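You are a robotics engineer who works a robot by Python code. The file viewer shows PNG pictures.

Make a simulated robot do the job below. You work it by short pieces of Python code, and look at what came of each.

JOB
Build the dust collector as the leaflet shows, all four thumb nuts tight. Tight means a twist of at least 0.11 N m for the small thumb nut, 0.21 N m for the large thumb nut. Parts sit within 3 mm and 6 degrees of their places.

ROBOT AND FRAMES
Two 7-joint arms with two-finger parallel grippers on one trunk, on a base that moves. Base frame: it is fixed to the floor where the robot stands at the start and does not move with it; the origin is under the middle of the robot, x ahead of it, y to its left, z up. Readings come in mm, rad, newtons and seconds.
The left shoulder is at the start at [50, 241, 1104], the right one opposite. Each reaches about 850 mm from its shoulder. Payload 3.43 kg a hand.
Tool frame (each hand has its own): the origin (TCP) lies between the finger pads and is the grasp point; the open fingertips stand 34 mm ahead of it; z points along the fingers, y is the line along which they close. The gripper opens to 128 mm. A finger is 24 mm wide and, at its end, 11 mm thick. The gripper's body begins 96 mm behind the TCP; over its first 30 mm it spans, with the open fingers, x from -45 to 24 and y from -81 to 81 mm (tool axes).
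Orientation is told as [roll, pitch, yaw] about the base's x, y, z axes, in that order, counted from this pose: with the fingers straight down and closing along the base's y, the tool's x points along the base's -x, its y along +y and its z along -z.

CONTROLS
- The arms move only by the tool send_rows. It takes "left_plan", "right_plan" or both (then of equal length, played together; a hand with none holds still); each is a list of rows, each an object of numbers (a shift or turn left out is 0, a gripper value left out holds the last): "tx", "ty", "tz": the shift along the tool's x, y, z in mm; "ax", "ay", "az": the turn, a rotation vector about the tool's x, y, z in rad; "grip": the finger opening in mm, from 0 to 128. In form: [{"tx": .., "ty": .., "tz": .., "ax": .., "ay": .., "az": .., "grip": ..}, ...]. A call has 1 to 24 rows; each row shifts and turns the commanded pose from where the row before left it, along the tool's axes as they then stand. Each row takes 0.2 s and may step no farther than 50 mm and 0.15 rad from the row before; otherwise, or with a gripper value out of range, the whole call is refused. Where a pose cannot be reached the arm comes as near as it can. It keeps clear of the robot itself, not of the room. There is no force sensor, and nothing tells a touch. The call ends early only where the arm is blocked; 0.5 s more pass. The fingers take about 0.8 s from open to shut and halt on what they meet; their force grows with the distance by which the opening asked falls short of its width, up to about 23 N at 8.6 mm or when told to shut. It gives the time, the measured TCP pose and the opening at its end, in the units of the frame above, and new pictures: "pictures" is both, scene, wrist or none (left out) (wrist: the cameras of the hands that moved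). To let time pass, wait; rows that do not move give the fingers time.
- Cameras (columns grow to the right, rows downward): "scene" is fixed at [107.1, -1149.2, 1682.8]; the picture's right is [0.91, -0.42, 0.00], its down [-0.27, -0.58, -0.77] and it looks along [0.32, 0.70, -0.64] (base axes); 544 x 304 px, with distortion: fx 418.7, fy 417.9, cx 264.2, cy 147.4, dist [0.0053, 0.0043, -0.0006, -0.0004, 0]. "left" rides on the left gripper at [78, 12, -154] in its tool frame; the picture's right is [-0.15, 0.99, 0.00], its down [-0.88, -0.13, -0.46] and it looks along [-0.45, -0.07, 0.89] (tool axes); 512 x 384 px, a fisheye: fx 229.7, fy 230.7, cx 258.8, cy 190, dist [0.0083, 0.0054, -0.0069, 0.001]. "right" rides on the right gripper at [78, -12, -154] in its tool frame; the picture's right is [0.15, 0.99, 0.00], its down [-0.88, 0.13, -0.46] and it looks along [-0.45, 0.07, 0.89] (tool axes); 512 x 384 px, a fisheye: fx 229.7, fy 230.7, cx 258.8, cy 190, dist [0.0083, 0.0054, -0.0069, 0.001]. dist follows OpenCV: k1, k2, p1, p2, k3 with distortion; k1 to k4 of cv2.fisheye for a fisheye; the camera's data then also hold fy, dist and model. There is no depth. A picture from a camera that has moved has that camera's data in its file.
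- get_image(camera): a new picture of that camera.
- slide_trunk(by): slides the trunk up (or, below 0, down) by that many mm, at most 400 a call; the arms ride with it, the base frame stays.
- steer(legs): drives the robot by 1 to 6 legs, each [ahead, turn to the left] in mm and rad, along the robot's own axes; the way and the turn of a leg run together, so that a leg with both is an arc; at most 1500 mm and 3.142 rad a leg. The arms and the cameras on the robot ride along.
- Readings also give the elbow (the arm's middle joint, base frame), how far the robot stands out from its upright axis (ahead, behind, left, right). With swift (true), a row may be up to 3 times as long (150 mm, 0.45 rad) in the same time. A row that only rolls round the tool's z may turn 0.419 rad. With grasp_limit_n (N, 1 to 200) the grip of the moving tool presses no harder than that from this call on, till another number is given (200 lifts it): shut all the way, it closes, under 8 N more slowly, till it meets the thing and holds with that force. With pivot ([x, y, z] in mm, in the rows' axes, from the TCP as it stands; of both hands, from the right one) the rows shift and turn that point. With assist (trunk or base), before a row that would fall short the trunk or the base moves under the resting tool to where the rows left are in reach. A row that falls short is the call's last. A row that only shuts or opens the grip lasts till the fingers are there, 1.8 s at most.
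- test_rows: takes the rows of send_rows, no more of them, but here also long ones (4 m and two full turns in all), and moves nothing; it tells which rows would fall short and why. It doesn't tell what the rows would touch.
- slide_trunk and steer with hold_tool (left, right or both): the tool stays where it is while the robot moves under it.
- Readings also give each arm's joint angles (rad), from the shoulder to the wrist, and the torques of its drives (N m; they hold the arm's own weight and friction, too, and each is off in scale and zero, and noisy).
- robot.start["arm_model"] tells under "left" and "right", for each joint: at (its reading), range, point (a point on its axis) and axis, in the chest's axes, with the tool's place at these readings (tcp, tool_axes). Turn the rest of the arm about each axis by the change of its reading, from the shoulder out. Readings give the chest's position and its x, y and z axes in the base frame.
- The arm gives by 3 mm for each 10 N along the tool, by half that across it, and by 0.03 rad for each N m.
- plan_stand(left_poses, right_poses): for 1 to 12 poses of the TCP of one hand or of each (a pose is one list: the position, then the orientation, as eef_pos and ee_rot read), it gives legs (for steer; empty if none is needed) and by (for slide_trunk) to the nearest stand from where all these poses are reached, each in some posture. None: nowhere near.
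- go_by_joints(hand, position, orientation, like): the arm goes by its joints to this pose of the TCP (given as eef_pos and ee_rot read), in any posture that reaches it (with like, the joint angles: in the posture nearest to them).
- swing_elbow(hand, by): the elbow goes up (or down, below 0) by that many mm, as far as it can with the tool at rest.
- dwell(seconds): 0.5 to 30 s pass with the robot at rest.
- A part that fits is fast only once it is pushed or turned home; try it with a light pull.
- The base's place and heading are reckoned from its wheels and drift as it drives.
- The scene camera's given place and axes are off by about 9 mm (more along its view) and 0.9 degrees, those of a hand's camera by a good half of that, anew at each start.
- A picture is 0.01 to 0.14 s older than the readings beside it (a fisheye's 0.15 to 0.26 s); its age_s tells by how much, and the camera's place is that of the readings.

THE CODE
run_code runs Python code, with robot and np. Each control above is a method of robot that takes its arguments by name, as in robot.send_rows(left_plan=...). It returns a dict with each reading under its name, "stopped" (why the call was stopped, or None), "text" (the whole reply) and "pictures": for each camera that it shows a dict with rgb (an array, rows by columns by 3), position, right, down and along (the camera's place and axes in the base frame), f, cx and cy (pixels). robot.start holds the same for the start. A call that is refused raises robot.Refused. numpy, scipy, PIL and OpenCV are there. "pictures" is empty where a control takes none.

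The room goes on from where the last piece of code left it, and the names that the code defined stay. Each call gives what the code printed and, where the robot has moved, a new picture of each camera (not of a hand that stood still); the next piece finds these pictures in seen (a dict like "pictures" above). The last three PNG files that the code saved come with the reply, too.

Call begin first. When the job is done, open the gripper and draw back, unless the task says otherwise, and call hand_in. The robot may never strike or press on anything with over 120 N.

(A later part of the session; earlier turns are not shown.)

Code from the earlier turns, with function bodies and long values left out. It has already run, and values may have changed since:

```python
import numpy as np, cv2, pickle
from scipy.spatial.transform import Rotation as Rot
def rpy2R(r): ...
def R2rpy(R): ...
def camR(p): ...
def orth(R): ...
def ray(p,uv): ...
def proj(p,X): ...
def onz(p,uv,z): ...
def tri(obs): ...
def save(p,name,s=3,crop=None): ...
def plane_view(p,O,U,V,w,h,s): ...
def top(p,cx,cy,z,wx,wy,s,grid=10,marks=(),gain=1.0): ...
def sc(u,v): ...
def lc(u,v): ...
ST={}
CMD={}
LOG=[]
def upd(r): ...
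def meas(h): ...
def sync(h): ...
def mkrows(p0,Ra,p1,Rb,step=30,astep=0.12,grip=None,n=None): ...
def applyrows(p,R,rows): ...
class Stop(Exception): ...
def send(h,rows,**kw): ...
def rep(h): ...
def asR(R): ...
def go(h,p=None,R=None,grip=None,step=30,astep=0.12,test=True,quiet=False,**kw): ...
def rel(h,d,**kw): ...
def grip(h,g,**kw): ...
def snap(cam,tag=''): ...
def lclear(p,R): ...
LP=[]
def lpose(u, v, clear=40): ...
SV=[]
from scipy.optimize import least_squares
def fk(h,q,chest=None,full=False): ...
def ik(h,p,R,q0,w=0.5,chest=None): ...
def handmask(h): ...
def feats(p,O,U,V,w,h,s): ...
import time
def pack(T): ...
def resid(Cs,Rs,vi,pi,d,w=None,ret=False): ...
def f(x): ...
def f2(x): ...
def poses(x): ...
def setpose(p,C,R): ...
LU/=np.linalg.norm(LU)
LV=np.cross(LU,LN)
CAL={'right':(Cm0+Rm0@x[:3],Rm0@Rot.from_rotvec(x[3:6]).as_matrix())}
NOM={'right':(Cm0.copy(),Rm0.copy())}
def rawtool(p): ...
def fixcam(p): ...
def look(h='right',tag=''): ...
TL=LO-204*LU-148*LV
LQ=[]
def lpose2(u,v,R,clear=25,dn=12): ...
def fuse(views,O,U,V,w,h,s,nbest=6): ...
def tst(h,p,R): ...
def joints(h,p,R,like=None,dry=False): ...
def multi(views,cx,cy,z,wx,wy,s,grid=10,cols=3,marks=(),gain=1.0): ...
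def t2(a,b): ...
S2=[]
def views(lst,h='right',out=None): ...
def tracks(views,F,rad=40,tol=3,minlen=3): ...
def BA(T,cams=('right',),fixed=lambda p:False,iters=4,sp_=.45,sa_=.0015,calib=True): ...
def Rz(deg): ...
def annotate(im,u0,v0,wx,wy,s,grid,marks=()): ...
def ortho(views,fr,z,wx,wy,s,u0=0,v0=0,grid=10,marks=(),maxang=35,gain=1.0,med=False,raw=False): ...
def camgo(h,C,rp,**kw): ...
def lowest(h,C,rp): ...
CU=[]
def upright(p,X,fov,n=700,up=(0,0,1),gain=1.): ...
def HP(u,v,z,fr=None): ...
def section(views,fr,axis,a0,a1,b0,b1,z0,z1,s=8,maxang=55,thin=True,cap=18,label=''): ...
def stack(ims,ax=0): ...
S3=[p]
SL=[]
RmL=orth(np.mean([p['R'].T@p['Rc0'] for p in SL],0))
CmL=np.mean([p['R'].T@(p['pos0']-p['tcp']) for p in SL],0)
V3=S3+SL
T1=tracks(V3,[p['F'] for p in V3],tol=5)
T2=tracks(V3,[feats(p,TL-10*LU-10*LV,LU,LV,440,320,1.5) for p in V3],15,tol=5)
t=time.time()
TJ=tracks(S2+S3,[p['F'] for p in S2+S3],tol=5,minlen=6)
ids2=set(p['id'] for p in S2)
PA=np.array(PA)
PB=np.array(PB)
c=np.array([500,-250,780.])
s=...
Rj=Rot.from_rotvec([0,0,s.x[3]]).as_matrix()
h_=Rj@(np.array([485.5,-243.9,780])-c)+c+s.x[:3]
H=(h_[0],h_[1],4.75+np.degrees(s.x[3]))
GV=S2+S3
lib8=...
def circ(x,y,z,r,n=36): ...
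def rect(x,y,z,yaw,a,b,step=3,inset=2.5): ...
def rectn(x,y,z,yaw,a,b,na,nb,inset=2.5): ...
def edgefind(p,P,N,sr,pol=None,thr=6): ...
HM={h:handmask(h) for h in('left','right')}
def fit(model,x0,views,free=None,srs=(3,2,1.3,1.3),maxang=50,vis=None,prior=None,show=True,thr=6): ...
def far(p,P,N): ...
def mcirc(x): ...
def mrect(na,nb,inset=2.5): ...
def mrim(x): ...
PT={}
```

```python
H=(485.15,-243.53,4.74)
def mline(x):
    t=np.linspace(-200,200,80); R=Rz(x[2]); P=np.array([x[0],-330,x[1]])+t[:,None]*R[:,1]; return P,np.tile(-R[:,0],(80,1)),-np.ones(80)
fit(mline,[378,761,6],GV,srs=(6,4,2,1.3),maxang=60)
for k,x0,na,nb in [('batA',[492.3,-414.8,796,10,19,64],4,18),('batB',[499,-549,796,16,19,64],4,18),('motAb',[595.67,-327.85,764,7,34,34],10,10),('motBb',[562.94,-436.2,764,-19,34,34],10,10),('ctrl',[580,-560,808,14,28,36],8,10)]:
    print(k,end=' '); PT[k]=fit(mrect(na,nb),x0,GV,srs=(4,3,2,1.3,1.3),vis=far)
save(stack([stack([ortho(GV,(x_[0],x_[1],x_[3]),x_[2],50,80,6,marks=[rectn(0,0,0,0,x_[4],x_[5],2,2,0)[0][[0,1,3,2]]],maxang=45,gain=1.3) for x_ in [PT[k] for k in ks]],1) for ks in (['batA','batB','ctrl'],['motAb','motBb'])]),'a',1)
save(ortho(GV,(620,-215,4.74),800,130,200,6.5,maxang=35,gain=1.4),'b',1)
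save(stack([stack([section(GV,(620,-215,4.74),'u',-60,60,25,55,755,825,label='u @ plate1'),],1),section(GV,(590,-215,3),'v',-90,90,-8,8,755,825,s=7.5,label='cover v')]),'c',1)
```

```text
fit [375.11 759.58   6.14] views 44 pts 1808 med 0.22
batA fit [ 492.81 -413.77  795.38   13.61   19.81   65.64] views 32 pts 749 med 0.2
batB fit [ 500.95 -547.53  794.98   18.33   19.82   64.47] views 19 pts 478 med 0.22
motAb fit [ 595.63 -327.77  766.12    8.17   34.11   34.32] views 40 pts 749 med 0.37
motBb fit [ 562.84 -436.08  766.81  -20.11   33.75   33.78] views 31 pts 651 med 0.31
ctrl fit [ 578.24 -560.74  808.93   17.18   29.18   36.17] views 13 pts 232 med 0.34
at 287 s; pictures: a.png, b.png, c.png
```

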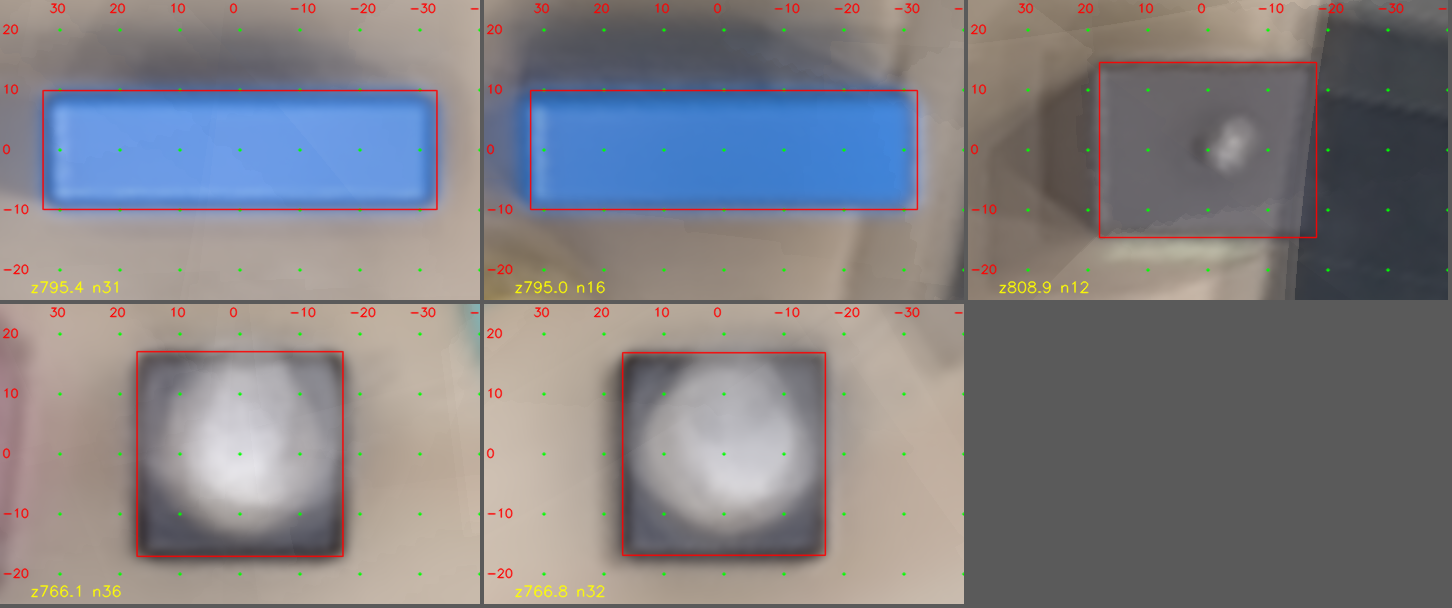

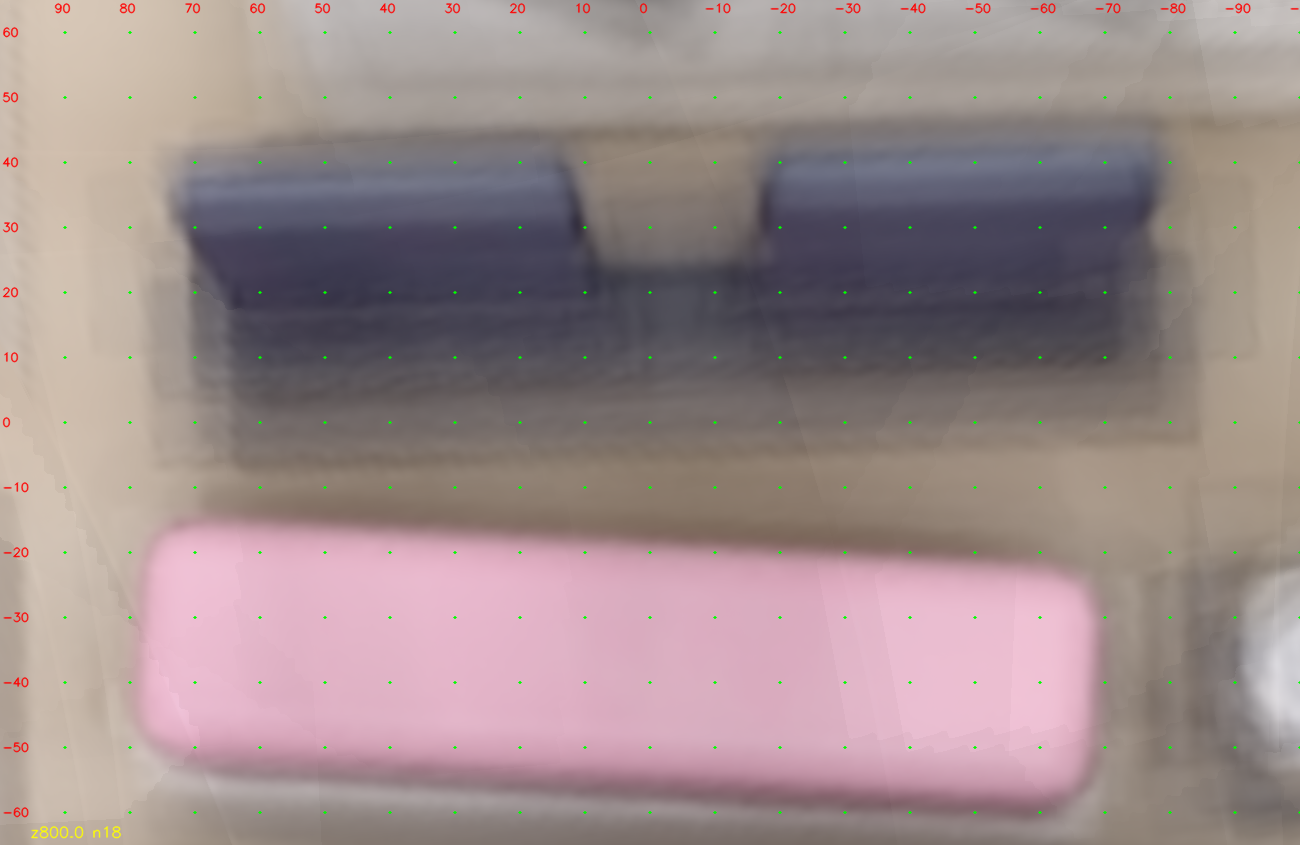

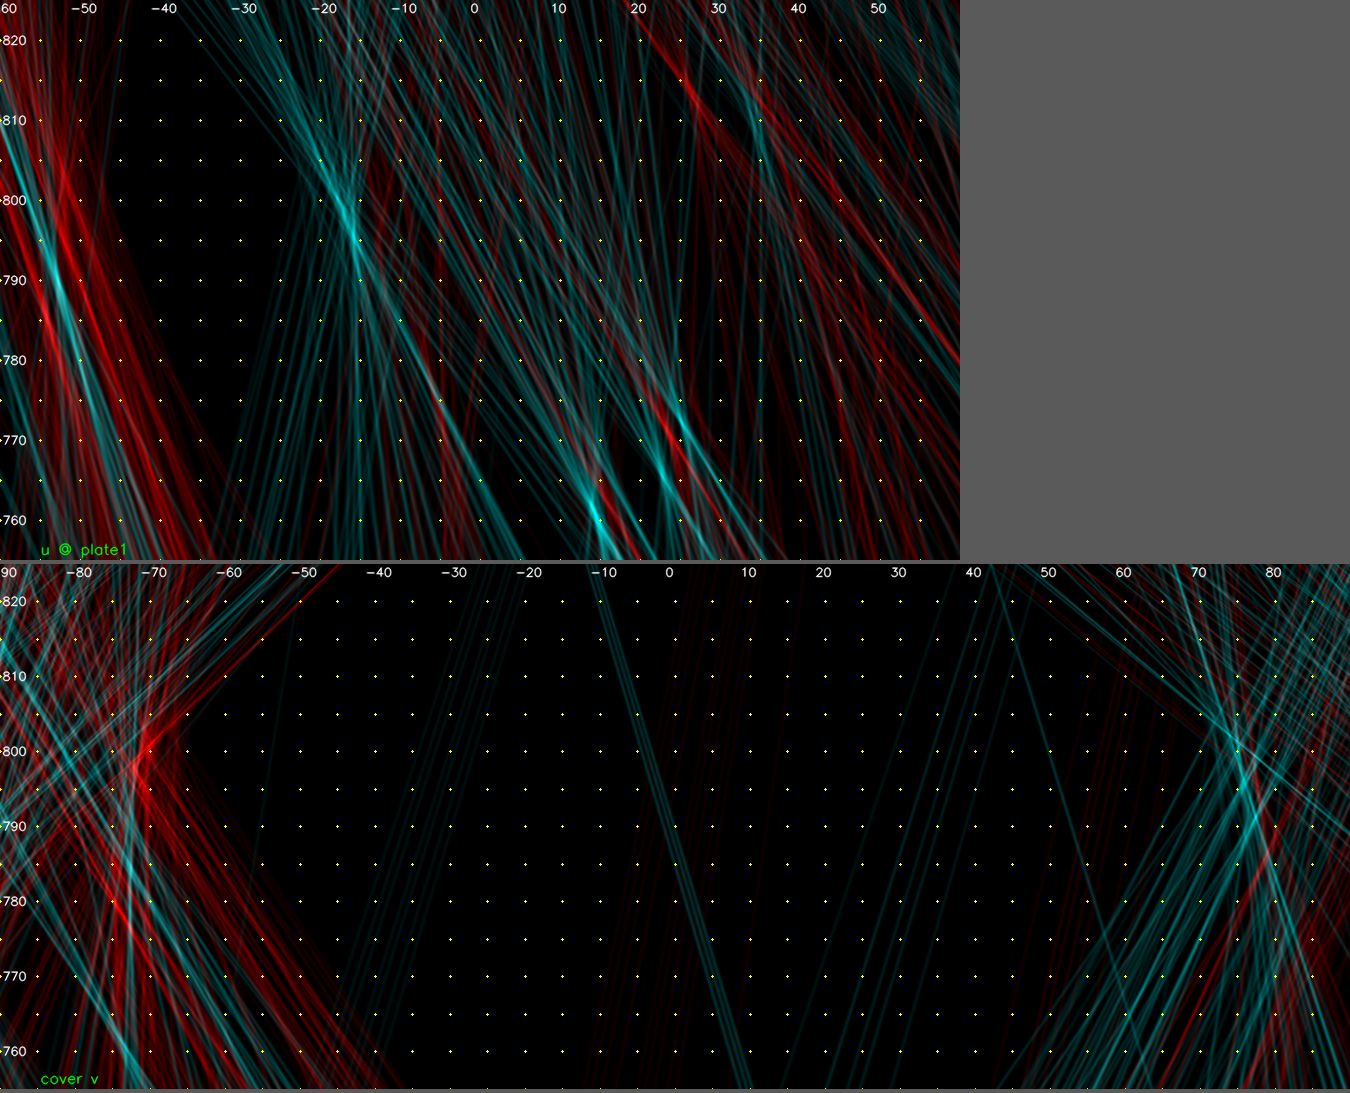

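```python
go('right',[490,-330,930],[0,0,-85.26])
FG=[]
for g in (128,60,28,0):
    grip('right',g); p=look(); FG.append(p); print(g,ST['right_opening'])
ims=[]
for p in FG:
    t_,R_=p['t'],p['Rt']; im=plane_view(p,t_+R_@[12,-95,-100],R_[:,1],R_[:,2],190,150,3.6); im=(255*(im/255.)**(1/1.5)).astype(np.uint8)
    for y in range(-90,91,10):
        for z in range(-90,50,10): cv2.circle(im,(int((y+95)*3.6),int((z+100)*3.6)),1,(0,255,0) if y and z else (255,0,0),-1)
    ims.append(im)
save(stack([stack(ims[:2],1),stack(ims[2:],1)]),'a',1)
save(np.hstack([FG[2]['rgb'],FG[3]['rgb']]),'b',1.4)
```

```text
right at [ 489.7 -330.9  930.9] rpy [  0.06  -0.23 -84.91] err [-0.3 -0.9  0.9] aerr [-0.22 -0.08  0.35] open 128.1
128 128.1
60 59.6
28 27.5
0 0.2
at 294 s; pictures: scene, right, a.png, b.png
```

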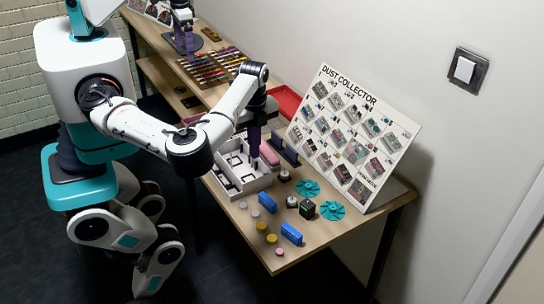

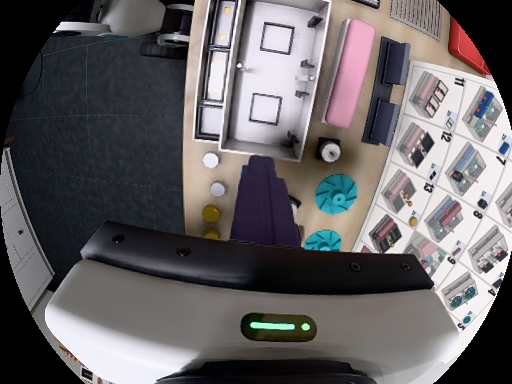

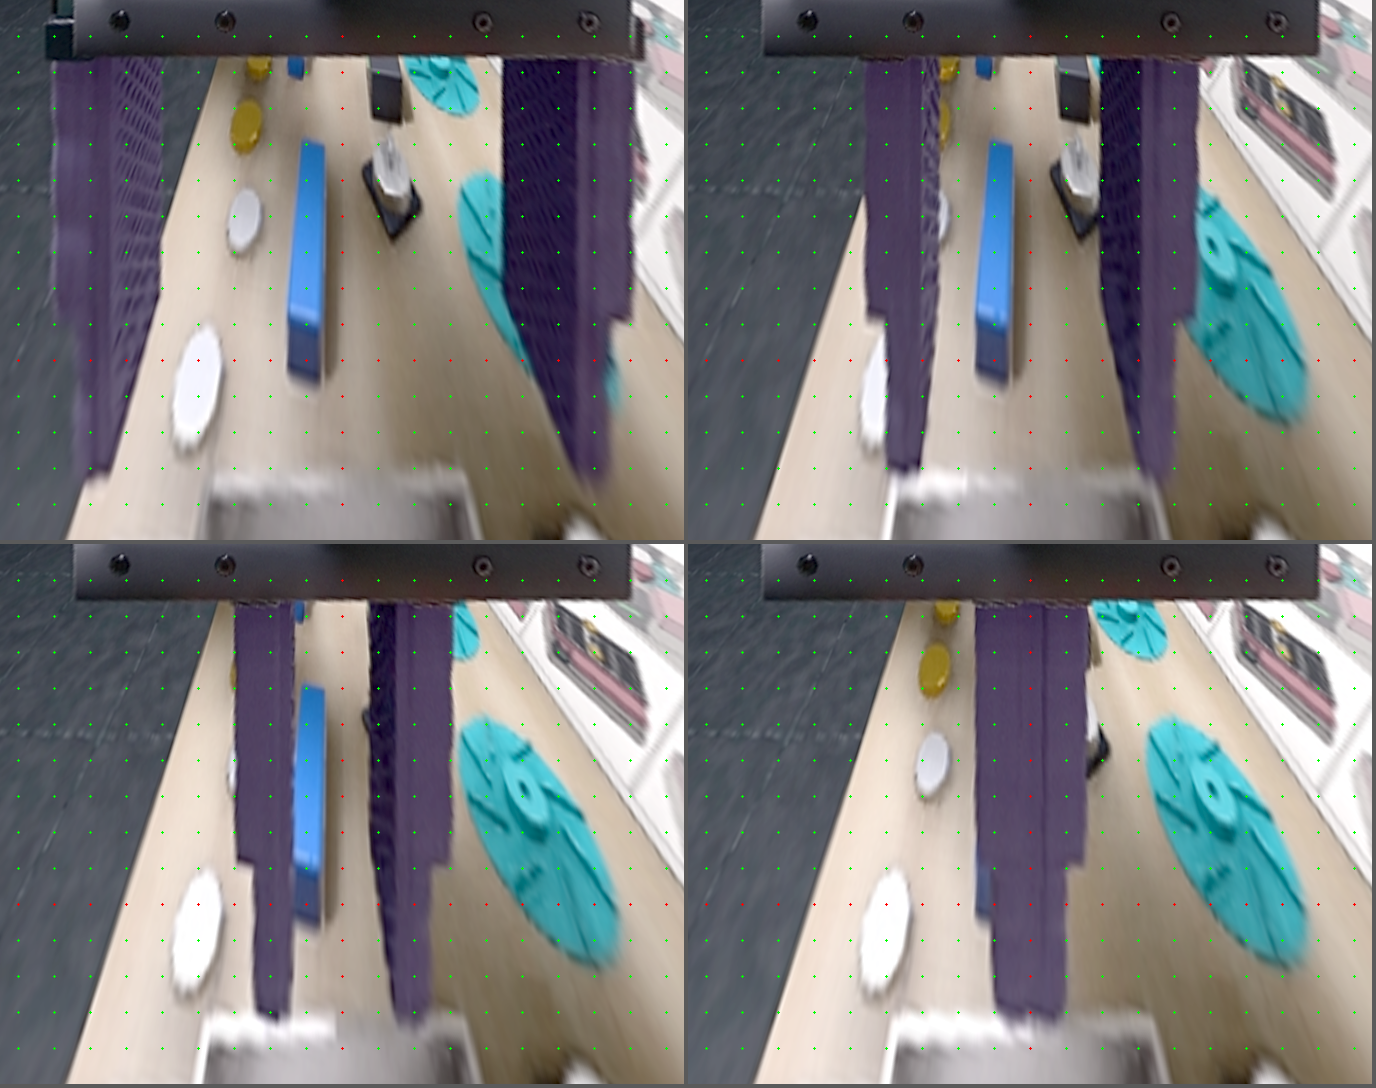

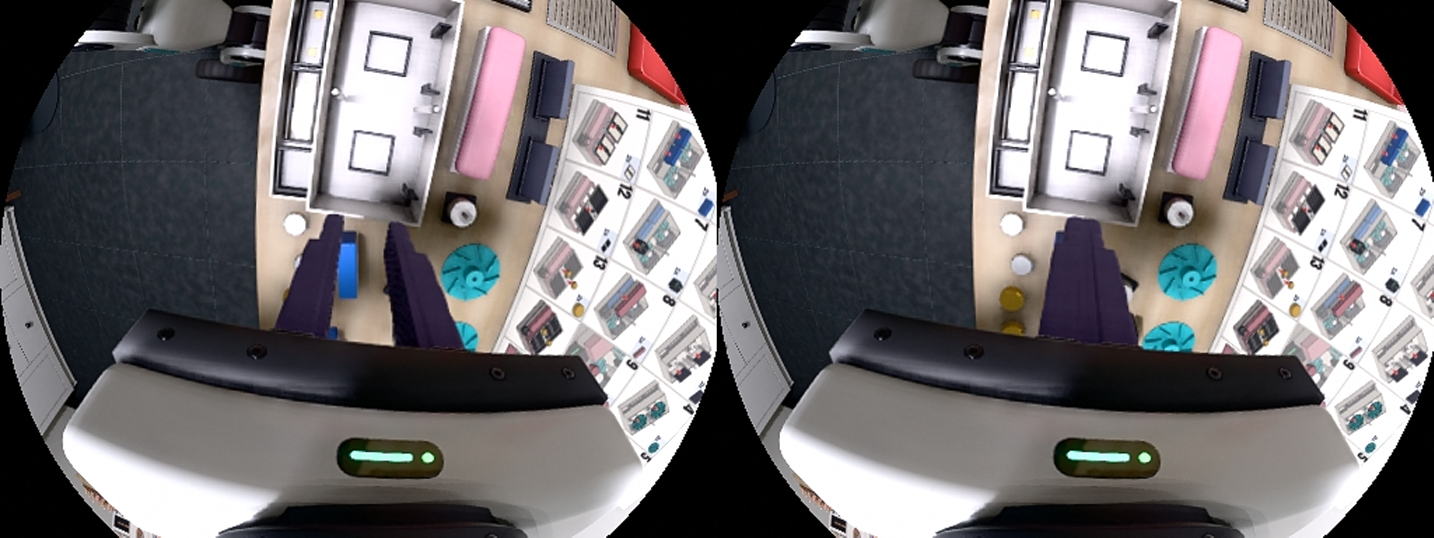

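```python
lib9=r'''
def toolcam(h):
    p=dict(LOG[-1] if LOG[-1]['cam']==h else [q for q in LOG if q['cam']==h][-1]); setpose(p,CAL[h][0],CAL[h][1]); return p
def boxpts(x0,x1,y0,y1,z0,z1,n=5):
    return np.array([[a,b,c] for a in np.linspace(x0,x1,n) for b in np.linspace(y0,y1,n) for c in np.linspace(z0,z1,n)])
def mkmask(p,extra=()):
    h=p['cam']; q=dict(p); setpose(q,*CAL[h]); m=np.zeros((384,512),np.uint8); cv2.circle(m,(258,190),250,255,-1); m[:2]=0
    if h=='right': poly=[(0,260),(70,235),(88,212),(160,228),(260,241),(345,244),(425,246),(440,270),(470,330),(512,384),(0,384)]
    else: poly=[(0,384),(60,340),(80,290),(100,262),(165,267),(260,261),(362,245),(440,235),(445,280),(480,330),(512,384)]
    cv2.fillPoly(m,[np.array(poly)],0); g=p['open']/2
    B=[]
    for s in(-1,1): B+=[boxpts(-13,13,s*(g-1),s*(g+12.5),-14,35.5),boxpts(-13,13,s*(g-1),s*(g+17),-50,-9),boxpts(-13,13,s*(g-1),s*(g+17),-100,-50)]
    for b in list(B)+list(extra): cv2.fillConvexPoly(m,cv2.convexHull(proj(q,b).round().astype(np.int32)),0)
    p['mask']=m; return m
HELD={'left':[],'right':[]}
def look(h='right',tag=''):
    upd(robot.dwell(seconds=0.5)); p=snap(h,tag); mkmask(p,HELD[h]); return p
def mrim2(x):
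    P,N,pol=mrim(x); R=Rz(x[3]); t=np.linspace(-98,98,40); O=np.array([x[0],x[1],x[2]-30])
    return P,N,pol
def regH(p,show=False,H0=None,srs=(2.,1.3,1.2)):
    """housing pose as this picture sees it"""
    H0=H if H0 is None else H0
    x=fit(mrim,[H0[0],H0[1],818.7,H0[2],0],[p],free=[0,1,2,3],srs=srs,prior=[.02,.02,.5,.3,0],show=show,maxang=60)
    return x
'''
open('lib9.py','w').write(lib9); exec(lib9)
grip('right',45)
go('right',[490,-290,900],[0,0,-85.26])
base=CMD['right'][0].copy()
for d in [(0,0,0),(.3,0,0),(.6,0,0),(.9,0,0),(.9,.3,0),(.9,.6,0),(.9,.9,0),(.6,.6,0),(.3,.3,0),(0,0,0),(-1,-1,0),(0,0,0),(0,0,-10),(0,0,-20),(0,0,0)]:
    go('right',base+d,quiet=True,test=False); p=look(); x=regH(p)
    true=p['t']-(x[:3]-[H[0],H[1],818.7])
    print(d,'read-cmd',p['t']-CMD['right'][0],'vis-cmd',true-CMD['right'][0],'yaw',round(x[3],2),np.degrees(Rot.from_matrix(p['Rt']@CMD['right'][1].T).as_rotvec()))
```

```text
right at [ 489.4 -291.4  900.5] rpy [  0.06  -0.23 -84.91] err [-0.6 -1.4  0.5] aerr [-0.22 -0.08  0.35] open 44.7
(0, 0, 0) read-cmd [-0.67 -1.74  0.22] vis-cmd [-0.99 -1.57  0.43] yaw 4.76 [-0.12 -0.12  0.34]
(0.3, 0, 0) read-cmd [-0.33 -1.4   0.52] vis-cmd [-0.77 -0.69  0.42] yaw 4.74 [-0.13 -0.07  0.33]
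(0.6, 0, 0) read-cmd [-0.63 -1.4   0.52] vis-cmd [-1.07 -0.74  0.46] yaw 4.73 [-0.13 -0.08  0.33]
(0.9, 0, 0) read-cmd [-1.26 -1.39  1.12] vis-cmd [-1.44 -0.74  0.41] yaw 4.76 [-0.12 -0.12  0.34]
(0.9, 0.3, 0) read-cmd [-1.16 -1.69  1.52] vis-cmd [-1.42 -1.01  1.38] yaw 4.76 [-0.12 -0.13  0.34]
(0.9, 0.6, 0) read-cmd [-1.02 -1.04  0.77] vis-cmd [-0.94 -0.34  1.54] yaw 4.81 [-0.12 -0.11  0.36]
(0.9, 0.9, 0) read-cmd [-1.01 -1.39  0.82] vis-cmd [-0.95 -0.7   1.56] yaw 4.81 [-0.12 -0.11  0.36]
(0.6, 0.6, 0) read-cmd [-1.02  0.23  0.17] vis-cmd [-1.59  0.07  0.53] yaw 4.9 [-0.11 -0.14  0.45]
(0.3, 0.3, 0) read-cmd [-1.31 -0.75  0.68] vis-cmd [-1.52 -0.36  0.93] yaw 4.84 [-0.13 -0.13  0.39]
(0, 0, 0) read-cmd [-1.01 -0.35  0.68] vis-cmd [-1.23  0.02  0.89] yaw 4.84 [-0.13 -0.13  0.4 ]
(-1, -1, 0) read-cmd [-0.17 -0.93  1.76] vis-cmd [-1.01 -0.89  0.89] yaw 4.78 [-0.12 -0.08  0.35]
(0, 0, 0) read-cmd [-1.38 -1.33  0.82] vis-cmd [-1.71 -0.91  0.93] yaw 4.77 [-0.11 -0.15  0.33]
(0, 0, -10) read-cmd [-0.97 -0.17  0.65] vis-cmd [-0.84  0.04  0.93] yaw 4.79 [-0.1  -0.07  0.36]
(0, 0, -20) read-cmd [-1.13 -1.07  0.48] vis-cmd [-1.26 -0.74  0.72] yaw 4.76 [-0.14 -0.1   0.36]
(0, 0, 0) read-cmd [-0.81 -1.47  0.4 ] vis-cmd [-1.39 -0.82  0.98] yaw 4.75 [-0.1  -0.1   0.32]
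at 310 s; pictures: scene, right
```

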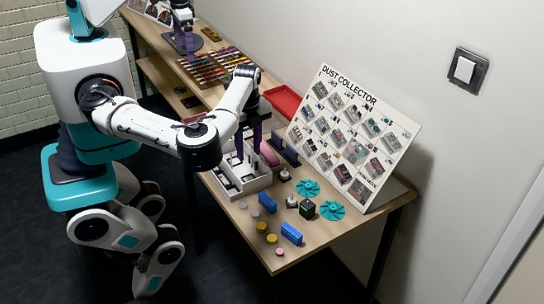

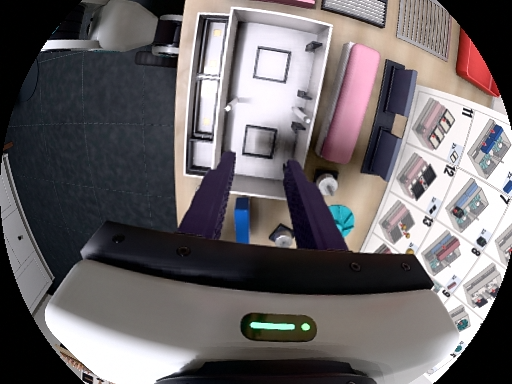

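```python
lib10=r'''
BIAS={'left':np.zeros(3),'right':np.zeros(3)}; ABIAS={'left':np.zeros(3),'right':np.zeros(3)}
def Ry(yaw): return asR([0,0,yaw])
def to(h,p,R,**kw):
    R=asR(R); kw.setdefault('quiet',True)
    return go(h,np.asarray(p,float)-BIAS[h],Rot.from_rotvec(-ABIAS[h]).as_matrix()@R,**kw)
def settle(h,p,R,tol=.6,atol=.2,n=4,show=True,**kw):
    p=np.asarray(p,float); R=asR(R)
    for i in range(n):
        to(h,p,R,**kw); v=look(h); e=v['t']-p; a=Rot.from_matrix(v['Rt']@R.T).as_rotvec()
        if np.abs(e).max()<tol and np.degrees(np.abs(a).max())<atol: break
        if i<n-1: BIAS[h]+=.7*e; ABIAS[h]+=.7*a
        kw['test']=False
    if show: print('settle',i,'err',e,np.degrees(a),'bias',BIAS[h],np.degrees(ABIAS[h]))
    return v
def near(p,X,fov=90,n=600,gain=1.3):
    """zoom on X, picture turned so that the camera's side is down"""
    return upright(p,X,(fov,fov),n,up=(0,0,1),gain=gain)
def draw(p,X,fov,n,curves=(),gain=1.3,up=(0,0,1)):
    X=np.asarray(X,float); z=X-p['position']; D=np.linalg.norm(z); z/=D; x=np.cross(z,up); x/=np.linalg.norm(x); y=np.cross(z,x)
    fov=(fov,fov) if np.isscalar(fov) else fov
    im=np.ascontiguousarray(upright(p,X,fov,n,up,gain)); s=n/fov[0]
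    for k,c in enumerate(curves):
        c=np.atleast_2d(c)-p['position']; c=c*(D/(c@z))[:,None]; uv=np.c_[c@x+fov[0]/2,c@y+fov[1]/2]*s-.5
        for a in uv: cv2.circle(im,(int(a[0]*16),int(a[1]*16)),16,[(255,0,0),(0,255,0),(255,255,0),(255,0,255)][k%4],-1,cv2.LINE_AA,4)
    return im
'''
open('lib10.py','w').write(lib10); exec(lib10)
R=Ry(8.17-90); m=PT['motA']
to('right',[m[0],m[1],890],R,grip=46)
v=settle('right',[m[0],m[1],845],R)
v=settle('right',[m[0],m[1],802.7],R,step=15)
mb=PT['motAb']
save(draw(v,[m[0],m[1],781],90,800,[circ(*m)[0],rectn(*mb,10,10)[0]]),'a',1)
```

```text
settle 3 err [ 0.68 -0.21  0.47] [-0.2  -0.11 -0.33] bias [-0.8  -0.77  0.94] [0.01 0.09 0.26]
settle 3 err [-0.5   0.02  0.11] [-0.17 -0.14  0.16] bias [-0.4  -1.49  1.23] [0.02 0.03 0.21]
at 321 s; pictures: scene, right, a.png
```

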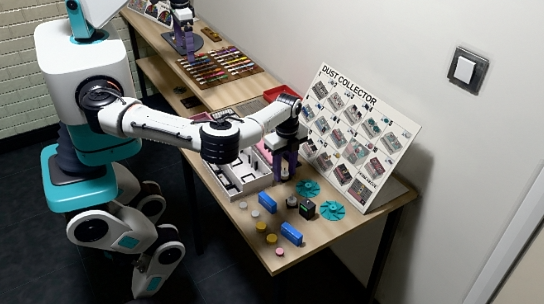

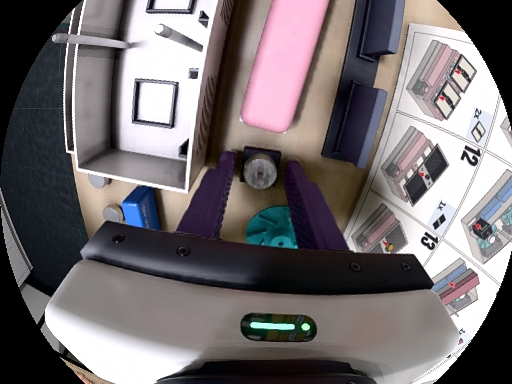

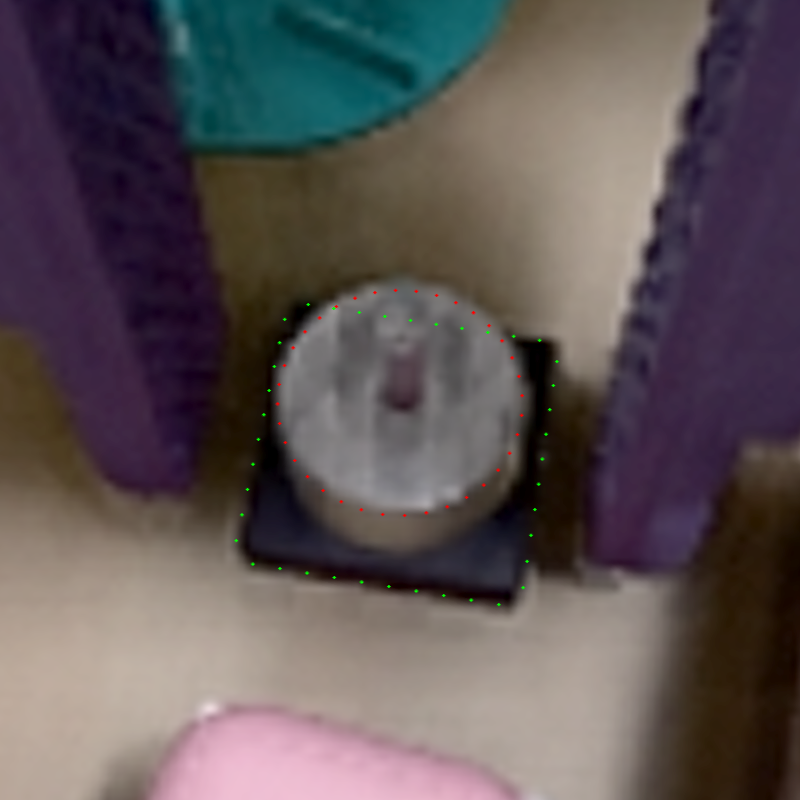

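```python
print(regH(v,True)-[H[0],H[1],818.7,H[2],0])
print(fit(mcirc,m,[v],free=[0,1,3])-m)
print(v['t'],v['tcp'])
grip('right',0); v2=look(); print(ST['right_opening'],v2['t']-v['t'])
print(regH(v2,True)-[H[0],H[1],818.7,H[2],0])
save(draw(v2,[m[0],m[1],781],70,800,[circ(*m)[0],rectn(*mb,10,10)[0]]),'a',1)
```

```text
fit [ 485.03 -244.03  818.8     4.71    0.  ] views 1 pts 159 med 0.11
[-0.12 -0.5   0.1  -0.03  0.  ]
fit [ 595.8  -328.59  781.06   13.83] views 1 pts 36 med 0.17
[ 0.13 -0.74  0.    0.07]
[ 595.17 -327.83  802.81] [ 595.3 -328.   802.9]
26.7 [0.05 0.   0.  ]
fit [ 485.03 -244.    818.72    4.71    0.  ] views 1 pts 154 med 0.11
[-0.12 -0.47  0.02 -0.03  0.  ]
at 323 s; pictures: scene, right, a.png
```

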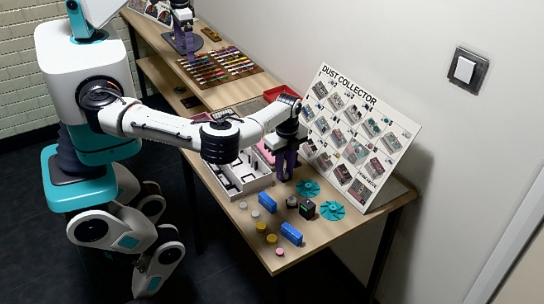

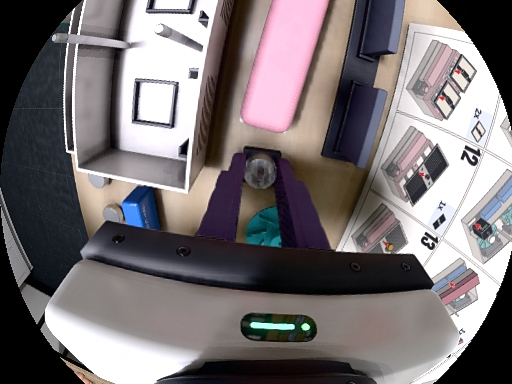

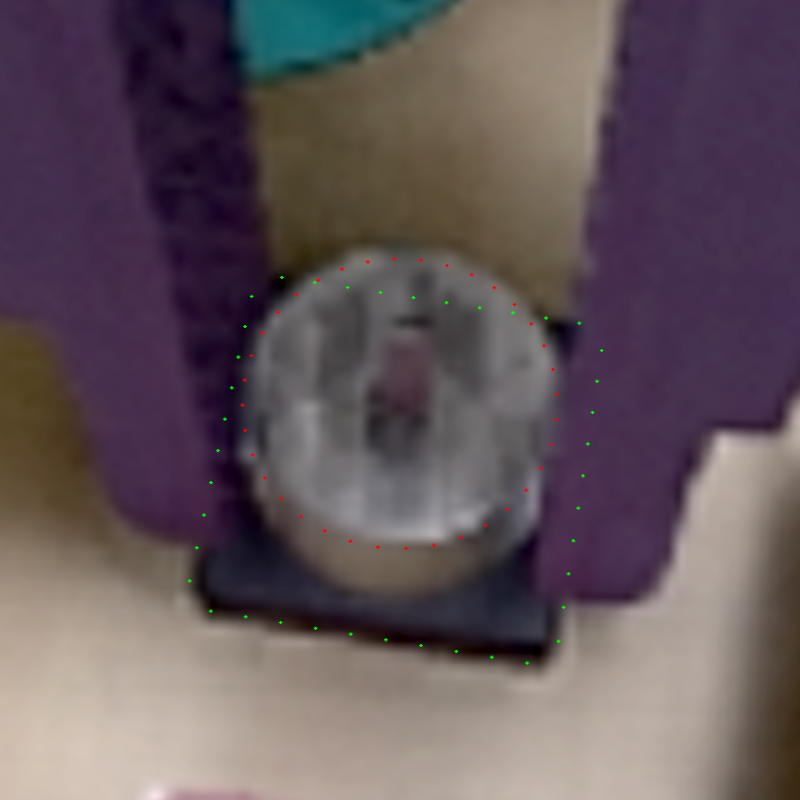

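```python
lib11=r'''
def intool(v,X): return v['Rt'].T@(np.asarray(X,float)-v['t'])
def inworld(v,o): return v['t']+v['Rt']@o
def toolyaw(v): return np.degrees(R2rpy(v['Rt'])[2])
def wrap(a): return (a+180)%360-180
def seenerr(v,off,uvz,reg=None):
    x=(reg or regH)(v); T=HP(uvz[0],uvz[1],uvz[2]+x[2]-818.7,(x[0],x[1],x[3]))
    return inworld(v,off)-T,x
def servo(h,off,uvz,yaw,tol=.3,ztol=.8,atol=.25,n=8,reg=None,show=True,tilt=None,**kw):
    """put tool point off at housing point uvz; yaw = tool yaw relative to the housing"""
    R=Ry(H[2]+yaw)
    if tilt is not None: R=R@Rot.from_rotvec(tilt).as_matrix()
    p=HP(*uvz)-R@off
    for i in range(n):
        to(h,p,R,**kw); v=look(h); e,x=seenerr(v,off,uvz,reg); kw['test']=False
        a=Rot.from_matrix(v['Rt']@R.T).as_rotvec(); a[2]-=np.radians(x[3]-H[2])
        if show>1: print('  ',e,np.degrees(a))
        if np.hypot(*e[:2])<tol and abs(e[2])<ztol and np.degrees(np.abs(a).max())<atol: break
        if i<n-1:
            k=.8 if i<2 else .5
            ea=k*a*(np.degrees(np.abs(a))>atol*.6)
            BIAS[h]+=k*e*[1,1,abs(e[2])>ztol*.5]-np.cross(ea,R@off); ABIAS[h]+=ea
    if show: print('servo',i,'err',e,np.degrees(a),'H',np.round(x[:4]-[H[0],H[1],818.7,H[2]],2),'bias',BIAS[h])
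    return v
def down(h,dz,off,uvz,step=3,reg=None,**kw):
    rel(h,[0,0,-dz],step=step,test=False,quiet=True,**kw); v=look(h); e,x=seenerr(v,off,uvz,reg)
    print('down %.1f: part-target'%dz,e,'lag',v['t']-CMD[h][0]-BIAS[h],'H',np.round(x[:4]-[H[0],H[1],818.7,H[2]],2),'open',ST[h+'_opening'])
    return v
'''
open('lib11.py','w').write(lib11); exec(lib11)
dzm=781.06-802.75
rel('right',[0,0,30],step=10,quiet=True); rel('right',[0,0,70],quiet=True); v=look()
c=fit(mcirc,[v['t'][0],v['t'][1],v['t'][2]+dzm,13.8],[v],free=[0,1]); oc=intool(v,c[:3]); print(oc,ST['right_opening'])
b=fit(mrect(10,10),[c[0],c[1],c[2]-21,8.17,34,34],[v],free=[3,5],srs=(1.5,1.2),vis=lambda p,P,N:N[:,1]>.9); print(b[3]-toolyaw(v))
save(draw(v,c[:3],70,800,[circ(*c)[0],rectn(*b,10,10)[0]]),'a',1)
```

```text
fit [ 596.44 -328.23  880.98   13.8 ] views 1 pts 19 med 0.19
[-0.62  0.78 21.69] 26.7
fit [ 596.44 -328.23  859.98    8.08   34.     33.23] views 1 pts 10 med 0.12
89.8248696150757
at 325 s; pictures: scene, right, a.png
```

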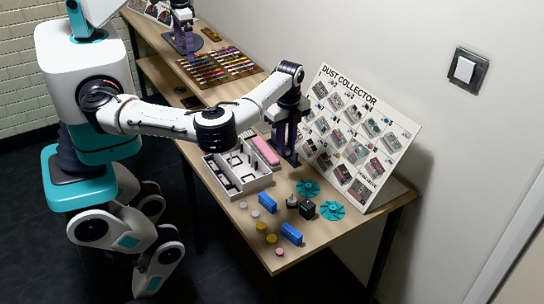

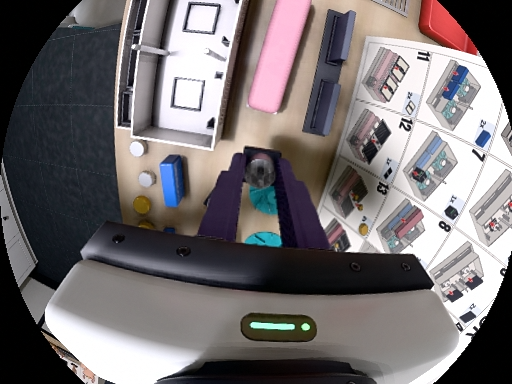

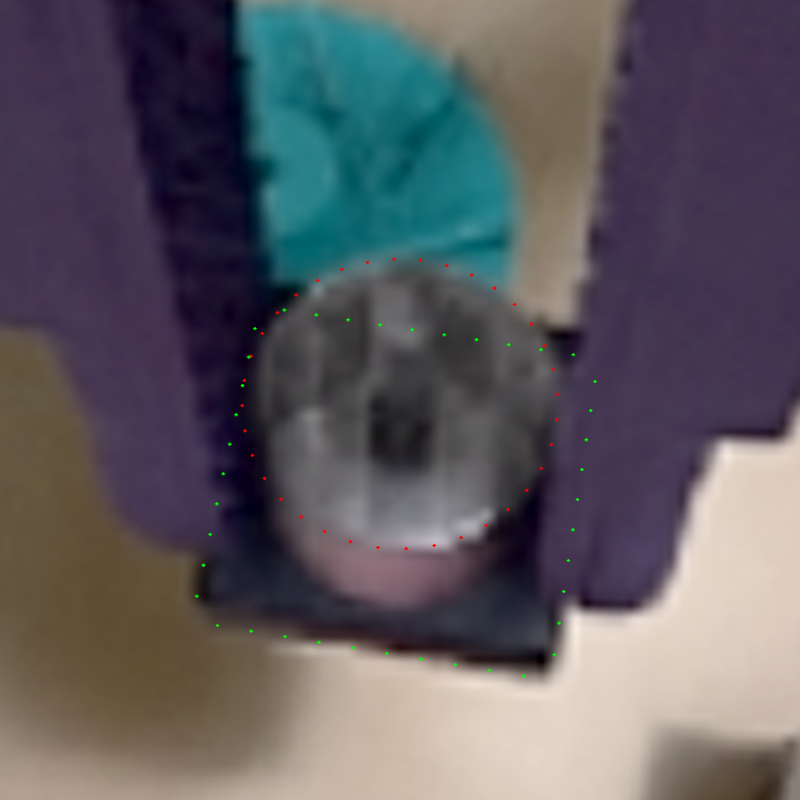

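```python
off=np.array([-0.62,0.6,42.75]); HELD['right']=[boxpts(-19,19,-19,19,0,44)]
yaw=-89.9
to('right',HP(0,-50,860)+[0,0,42.75],Ry(H[2]+yaw))
v=servo('right',off,(0,-50,830),yaw,tol=.8)
v=servo('right',off,(0,-50,775.5),yaw,step=10,show=2)
e,x=seenerr(v,off,(0,-50,775.5))
save(draw(v,HP(0,-50,775),80,800,[rectn(*HP(0,-50,772,(x[0],x[1],x[3])),x[3],35,35,10,10)[0],rectn(*inworld(v,off),toolyaw(v),34,34,10,10)[0]]),'a',1)
```

```text
servo 0 err [-0.18  0.3   0.51] [-0.16  0.08 -0.13] H [ 0.31 -0.83  0.5  -0.03] bias [-0.4  -1.49  1.23]
   [-0.52 -0.06 -0.67] [-0.06  0.1  -0.17]
   [-0.5   0.04  0.11] [-0.05  0.09 -0.15]
   [ 0.4   0.08 -0.2 ] [-0.07  0.04 -0.13]
   [ 0.41  0.02 -0.22] [-0.07  0.04 -0.15]
   [ 0.41  0.03 -0.22] [-0.07  0.04 -0.15]
   [-0.4  -0.15 -0.42] [-0.09  0.09 -0.17]
   [-0.41 -0.17 -0.41] [-0.1   0.09 -0.19]
   [-0.37 -0.01  0.53] [-0.12  0.04  0.34]
servo 7 err [-0.37 -0.01  0.53] [-0.12  0.04  0.34] H [ 1.24 -0.01  1.42  0.02] bias [-1.01 -1.6   0.27]
at 336 s; pictures: scene, right, a.png
```

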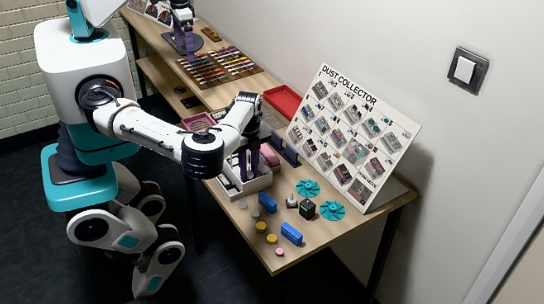

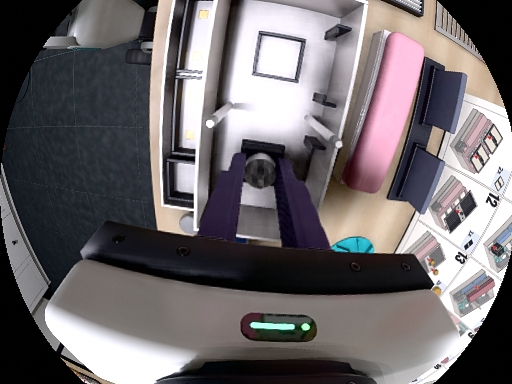

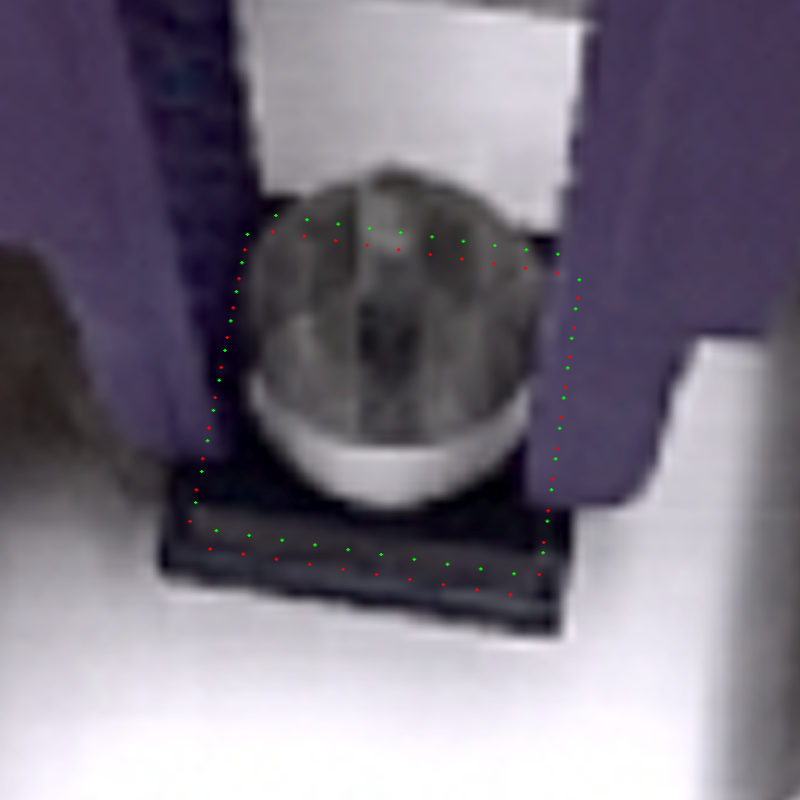

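```python
for dz in (3,3,3,2):
    v=down('right',dz,off,(0,-50,766.5))
save(draw(v,HP(0,-50,775),80,800),'a',1)
```

```text
down 3.0: part-target [0.03 0.62 6.42] lag [0.49 0.26 0.37] H [ 0.41 -0.43 -0.05 -0.01] open 26.7
down 3.0: part-target [ 0.08 -0.16  2.92] lag [ 0.4  -0.06  0.98] H [0.25 0.02 1.06 0.03] open 26.7
down 3.0: part-target [ 0.09 -0.3   0.79] lag [ 1.22 -0.11  1.4 ] H [ 1.08  0.09  0.61 -0.01] open 26.7
down 2.0: part-target [ 0.06 -0.19 -0.78] lag [ 0.82 -0.05  1.24] H [0.72 0.06 0.03 0.06] open 26.7
at 340 s; pictures: scene, right, a.png
```

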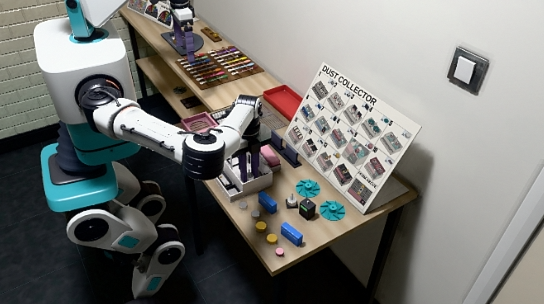

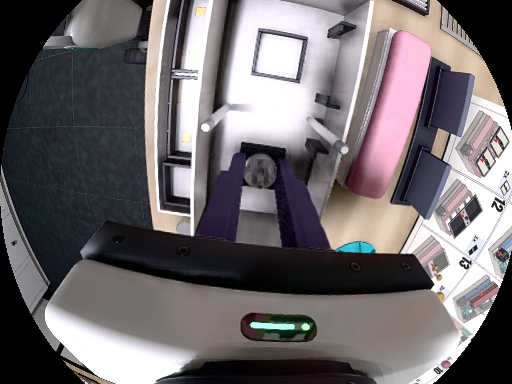

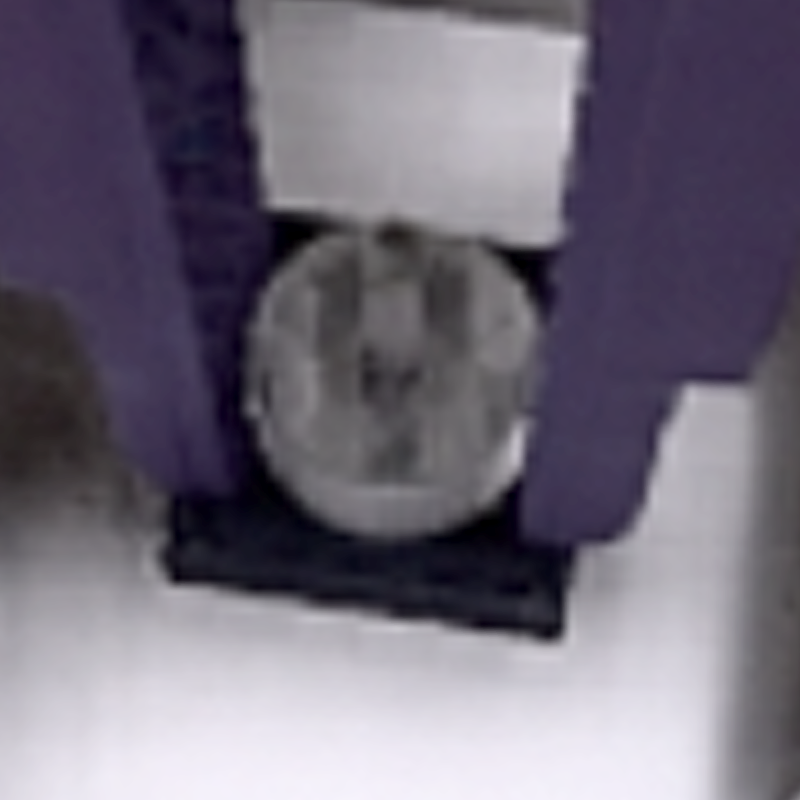

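```python
def slip(v,off,dz,r):
    c=fit(mcirc,[*inworld(v,off-[0,0,dz]),r],[v],free=[0,1],show=False); return intool(v,c[:3])
print(slip(v,off,21.06,13.8),ST['right_joint torques'])
for dz in (1.5,1.5,1.5):
    v=down('right',dz,off,(0,-50,766.5)); print(slip(v,off,21.06,13.8),ST['right_joint torques'])
```

```text
Traceback (most recent call last):
  File "code48", line 4, in <module>
    print(slip(v,off,21.06,13.8),ST['right_joint torques'])
          ~~~~^^^^^^^^^^^^^^^^^^
  File "code48", line 3, in slip
    c=fit(mcirc,[*inworld(v,off-[0,0,dz]),r],[v],free=[0,1],show=False); return intool(v,c[:3])
ValueError: need at least one array to concatenate
at 340 s; pictures: none, as the robot has not moved
```

```python
def bare(v):
    q=dict(v); mkmask(q); return q
def slip(v,off,dz,r):
    c=fit(mcirc,[*inworld(v,off-[0,0,dz]),r],[bare(v)],free=[0,1],show=False); return intool(v,c[:3])
print(slip(v,off,21.06,13.8),ST['right_joint torques'])
for dz in (1.5,1.5,1.5):
    v=down('right',dz,off,(0,-50,766.5)); print(slip(v,off,21.06,13.8),ST['right_joint torques'])
```

```text
[-0.57  0.25 21.69] [9.51, -0.15, 5.69, 0.33, -0.01, -0.09, 0.03]
down 1.5: part-target [ 0.08 -0.19 -0.82] lag [ 0.85 -0.05  2.75] H [0.74 0.06 0.07 0.07] open 26.7
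[-0.61  0.15 21.69] [8.36, -0.5, 4.88, -0.12, -0.02, -0.21, 0.05]
down 1.5: part-target [ 0.17 -0.16 -0.79] lag [ 0.85 -0.02  4.2 ] H [ 0.67  0.06 -0.01  0.05] open 26.7
[-0.61  0.19 21.69] [7.24, -0.84, 4.01, -0.04, -0.14, -0.44, 0.05]
down 1.5: part-target [ 0.23 -0.17 -0.85] lag [ 0.95 -0.01  5.67] H [0.68 0.06 0.02 0.08] open 26.7
[-0.63  0.19 21.69] [6.59, -1.01, 3.67, -0.11, -0.16, -0.57, 0.04]
at 343 s; pictures: scene
```

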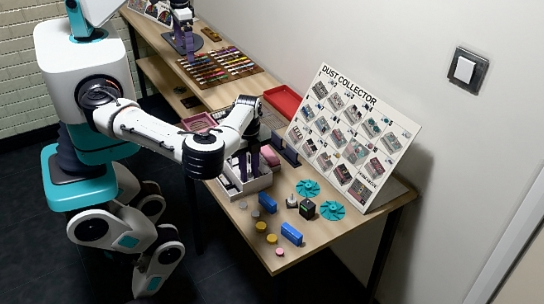

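```python
for dz in (-5,-1.5,-1.5):
    v=down('right',dz,off,(0,-50,765.7)); print(slip(v,off,21.06,13.8),ST['right_joint torques'])
```

```text
down -5.0: part-target [ 0.27 -0.24  0.06] lag [ 1.06 -0.12  0.77] H [0.72 0.06 0.01 0.06] open 26.7
[-0.62  0.2  21.69] [9.44, -0.6, 5.89, 0.12, -0.02, 0.07, 0.06]
down -1.5: part-target [0.23 0.26 0.95] lag [0.17 0.28 0.08] H [-0.14 -0.01 -0.06  0.02] open 26.7
[-0.59  0.26 21.69] [10.01, -0.03, 6.34, 0.33, -0.03, 0.01, 0.02]
down -1.5: part-target [ 0.39 -0.73  1.91] lag [ 0.22 -0.7   0.06] H [-0.18 -0.02  0.45  0.01] open 26.7
[-0.59  0.25 21.69] [10.01, -0.38, 6.12, 0.09, -0.01, 0.02, 0.06]
at 346 s; pictures: scene
```

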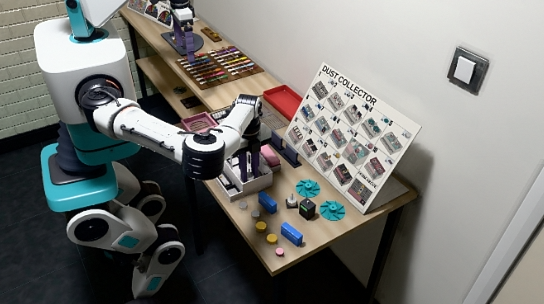

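```python
v=servo('right',off,(0,-50,767),yaw,tol=.5,n=3)
for dz in (3,3,3,-7.5,-2):
    v=down('right',dz,off,(0,-50,765.7)); print(slip(v,off,21.06,13.8),ST['right_joint torques'])
def mfloor(x):
    P,N=rectn(H[0],H[1],x[0],H[2],98,200,20,40,6); return P,-N
fit(mfloor,[766.5],GV,srs=(1.5,1.2,1.2),vis=lambda p,P,N:((p['position']-P)*N).sum(1)>40,thr=3)
def mpad(x): 
    o=[rectn(*HP(-71.2+x[1],vv+x[2],x[0]),H[2],8,8,3,3,2) for vv in(82,42,7.5,-32.5)]; return np.vstack([a[0] for a in o]),np.vstack([a[1] for a in o]),np.array([-1,-1,3.])
fit(mpad,[767,0,0],GV+CU,srs=(1.5,1.2,1.2),maxang=45,thr=3)
```

```text
servo 2 err [ 0.09 -0.52  0.41] [-0.32  0.05 -0.09] H [ 0.04  0.    0.57 -0.06] bias [-0.74 -2.41  0.67]
down 3.0: part-target [ 0.1  -0.29  0.05] lag [ 0.55 -0.    2.25] H [ 0.55  0.04  0.51 -0.08] open 26.7
[-0.71  0.24 21.69] [8.52, -0.96, 5.47, 1.14, 0.57, -0.57, 0.07]
down 3.0: part-target [ 0.12 -0.34 -0.09] lag [ 0.64 -0.01  5.19] H [ 0.63  0.05  0.59 -0.02] open 26.7
[-0.7   0.37 21.69] [6.51, -1.53, 3.71, 0.86, 0.42, -1.03, 0.1]
down 3.0: part-target [ 0.11  0.71 -0.71] lag [0.51 0.83 7.26] H [0.4  0.03 0.28 0.04] open 26.7
[-1.19  0.49 21.69] [5.13, -1.6, 2.77, 0.57, 0.27, -1.32, -0.02]
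down -7.5: part-target [ 0.13  0.68 -0.63] lag [ 0.53  0.73 -0.11] H [0.4  0.03 0.32 0.01] open 26.7
[-1.22  0.48 21.69] [9.38, -0.89, 6.18, 0.96, 0.62, -0.38, 0.04]
down -2.0: part-target [-0.13  0.82  1.42] lag [ 1.04  0.86 -0.12] H [ 1.19  0.1   0.26 -0.  ] open 26.7
[-1.02  0.33 21.69] [9.87, -0.74, 6.55, 1.3, 0.69, -0.3, 0.05]
fit [766.58] views 41 pts 2376 med 0.28
fit [766.38   0.05   0.44] views 32 pts 1118 med 0.46
at 354 s; pictures: scene
```

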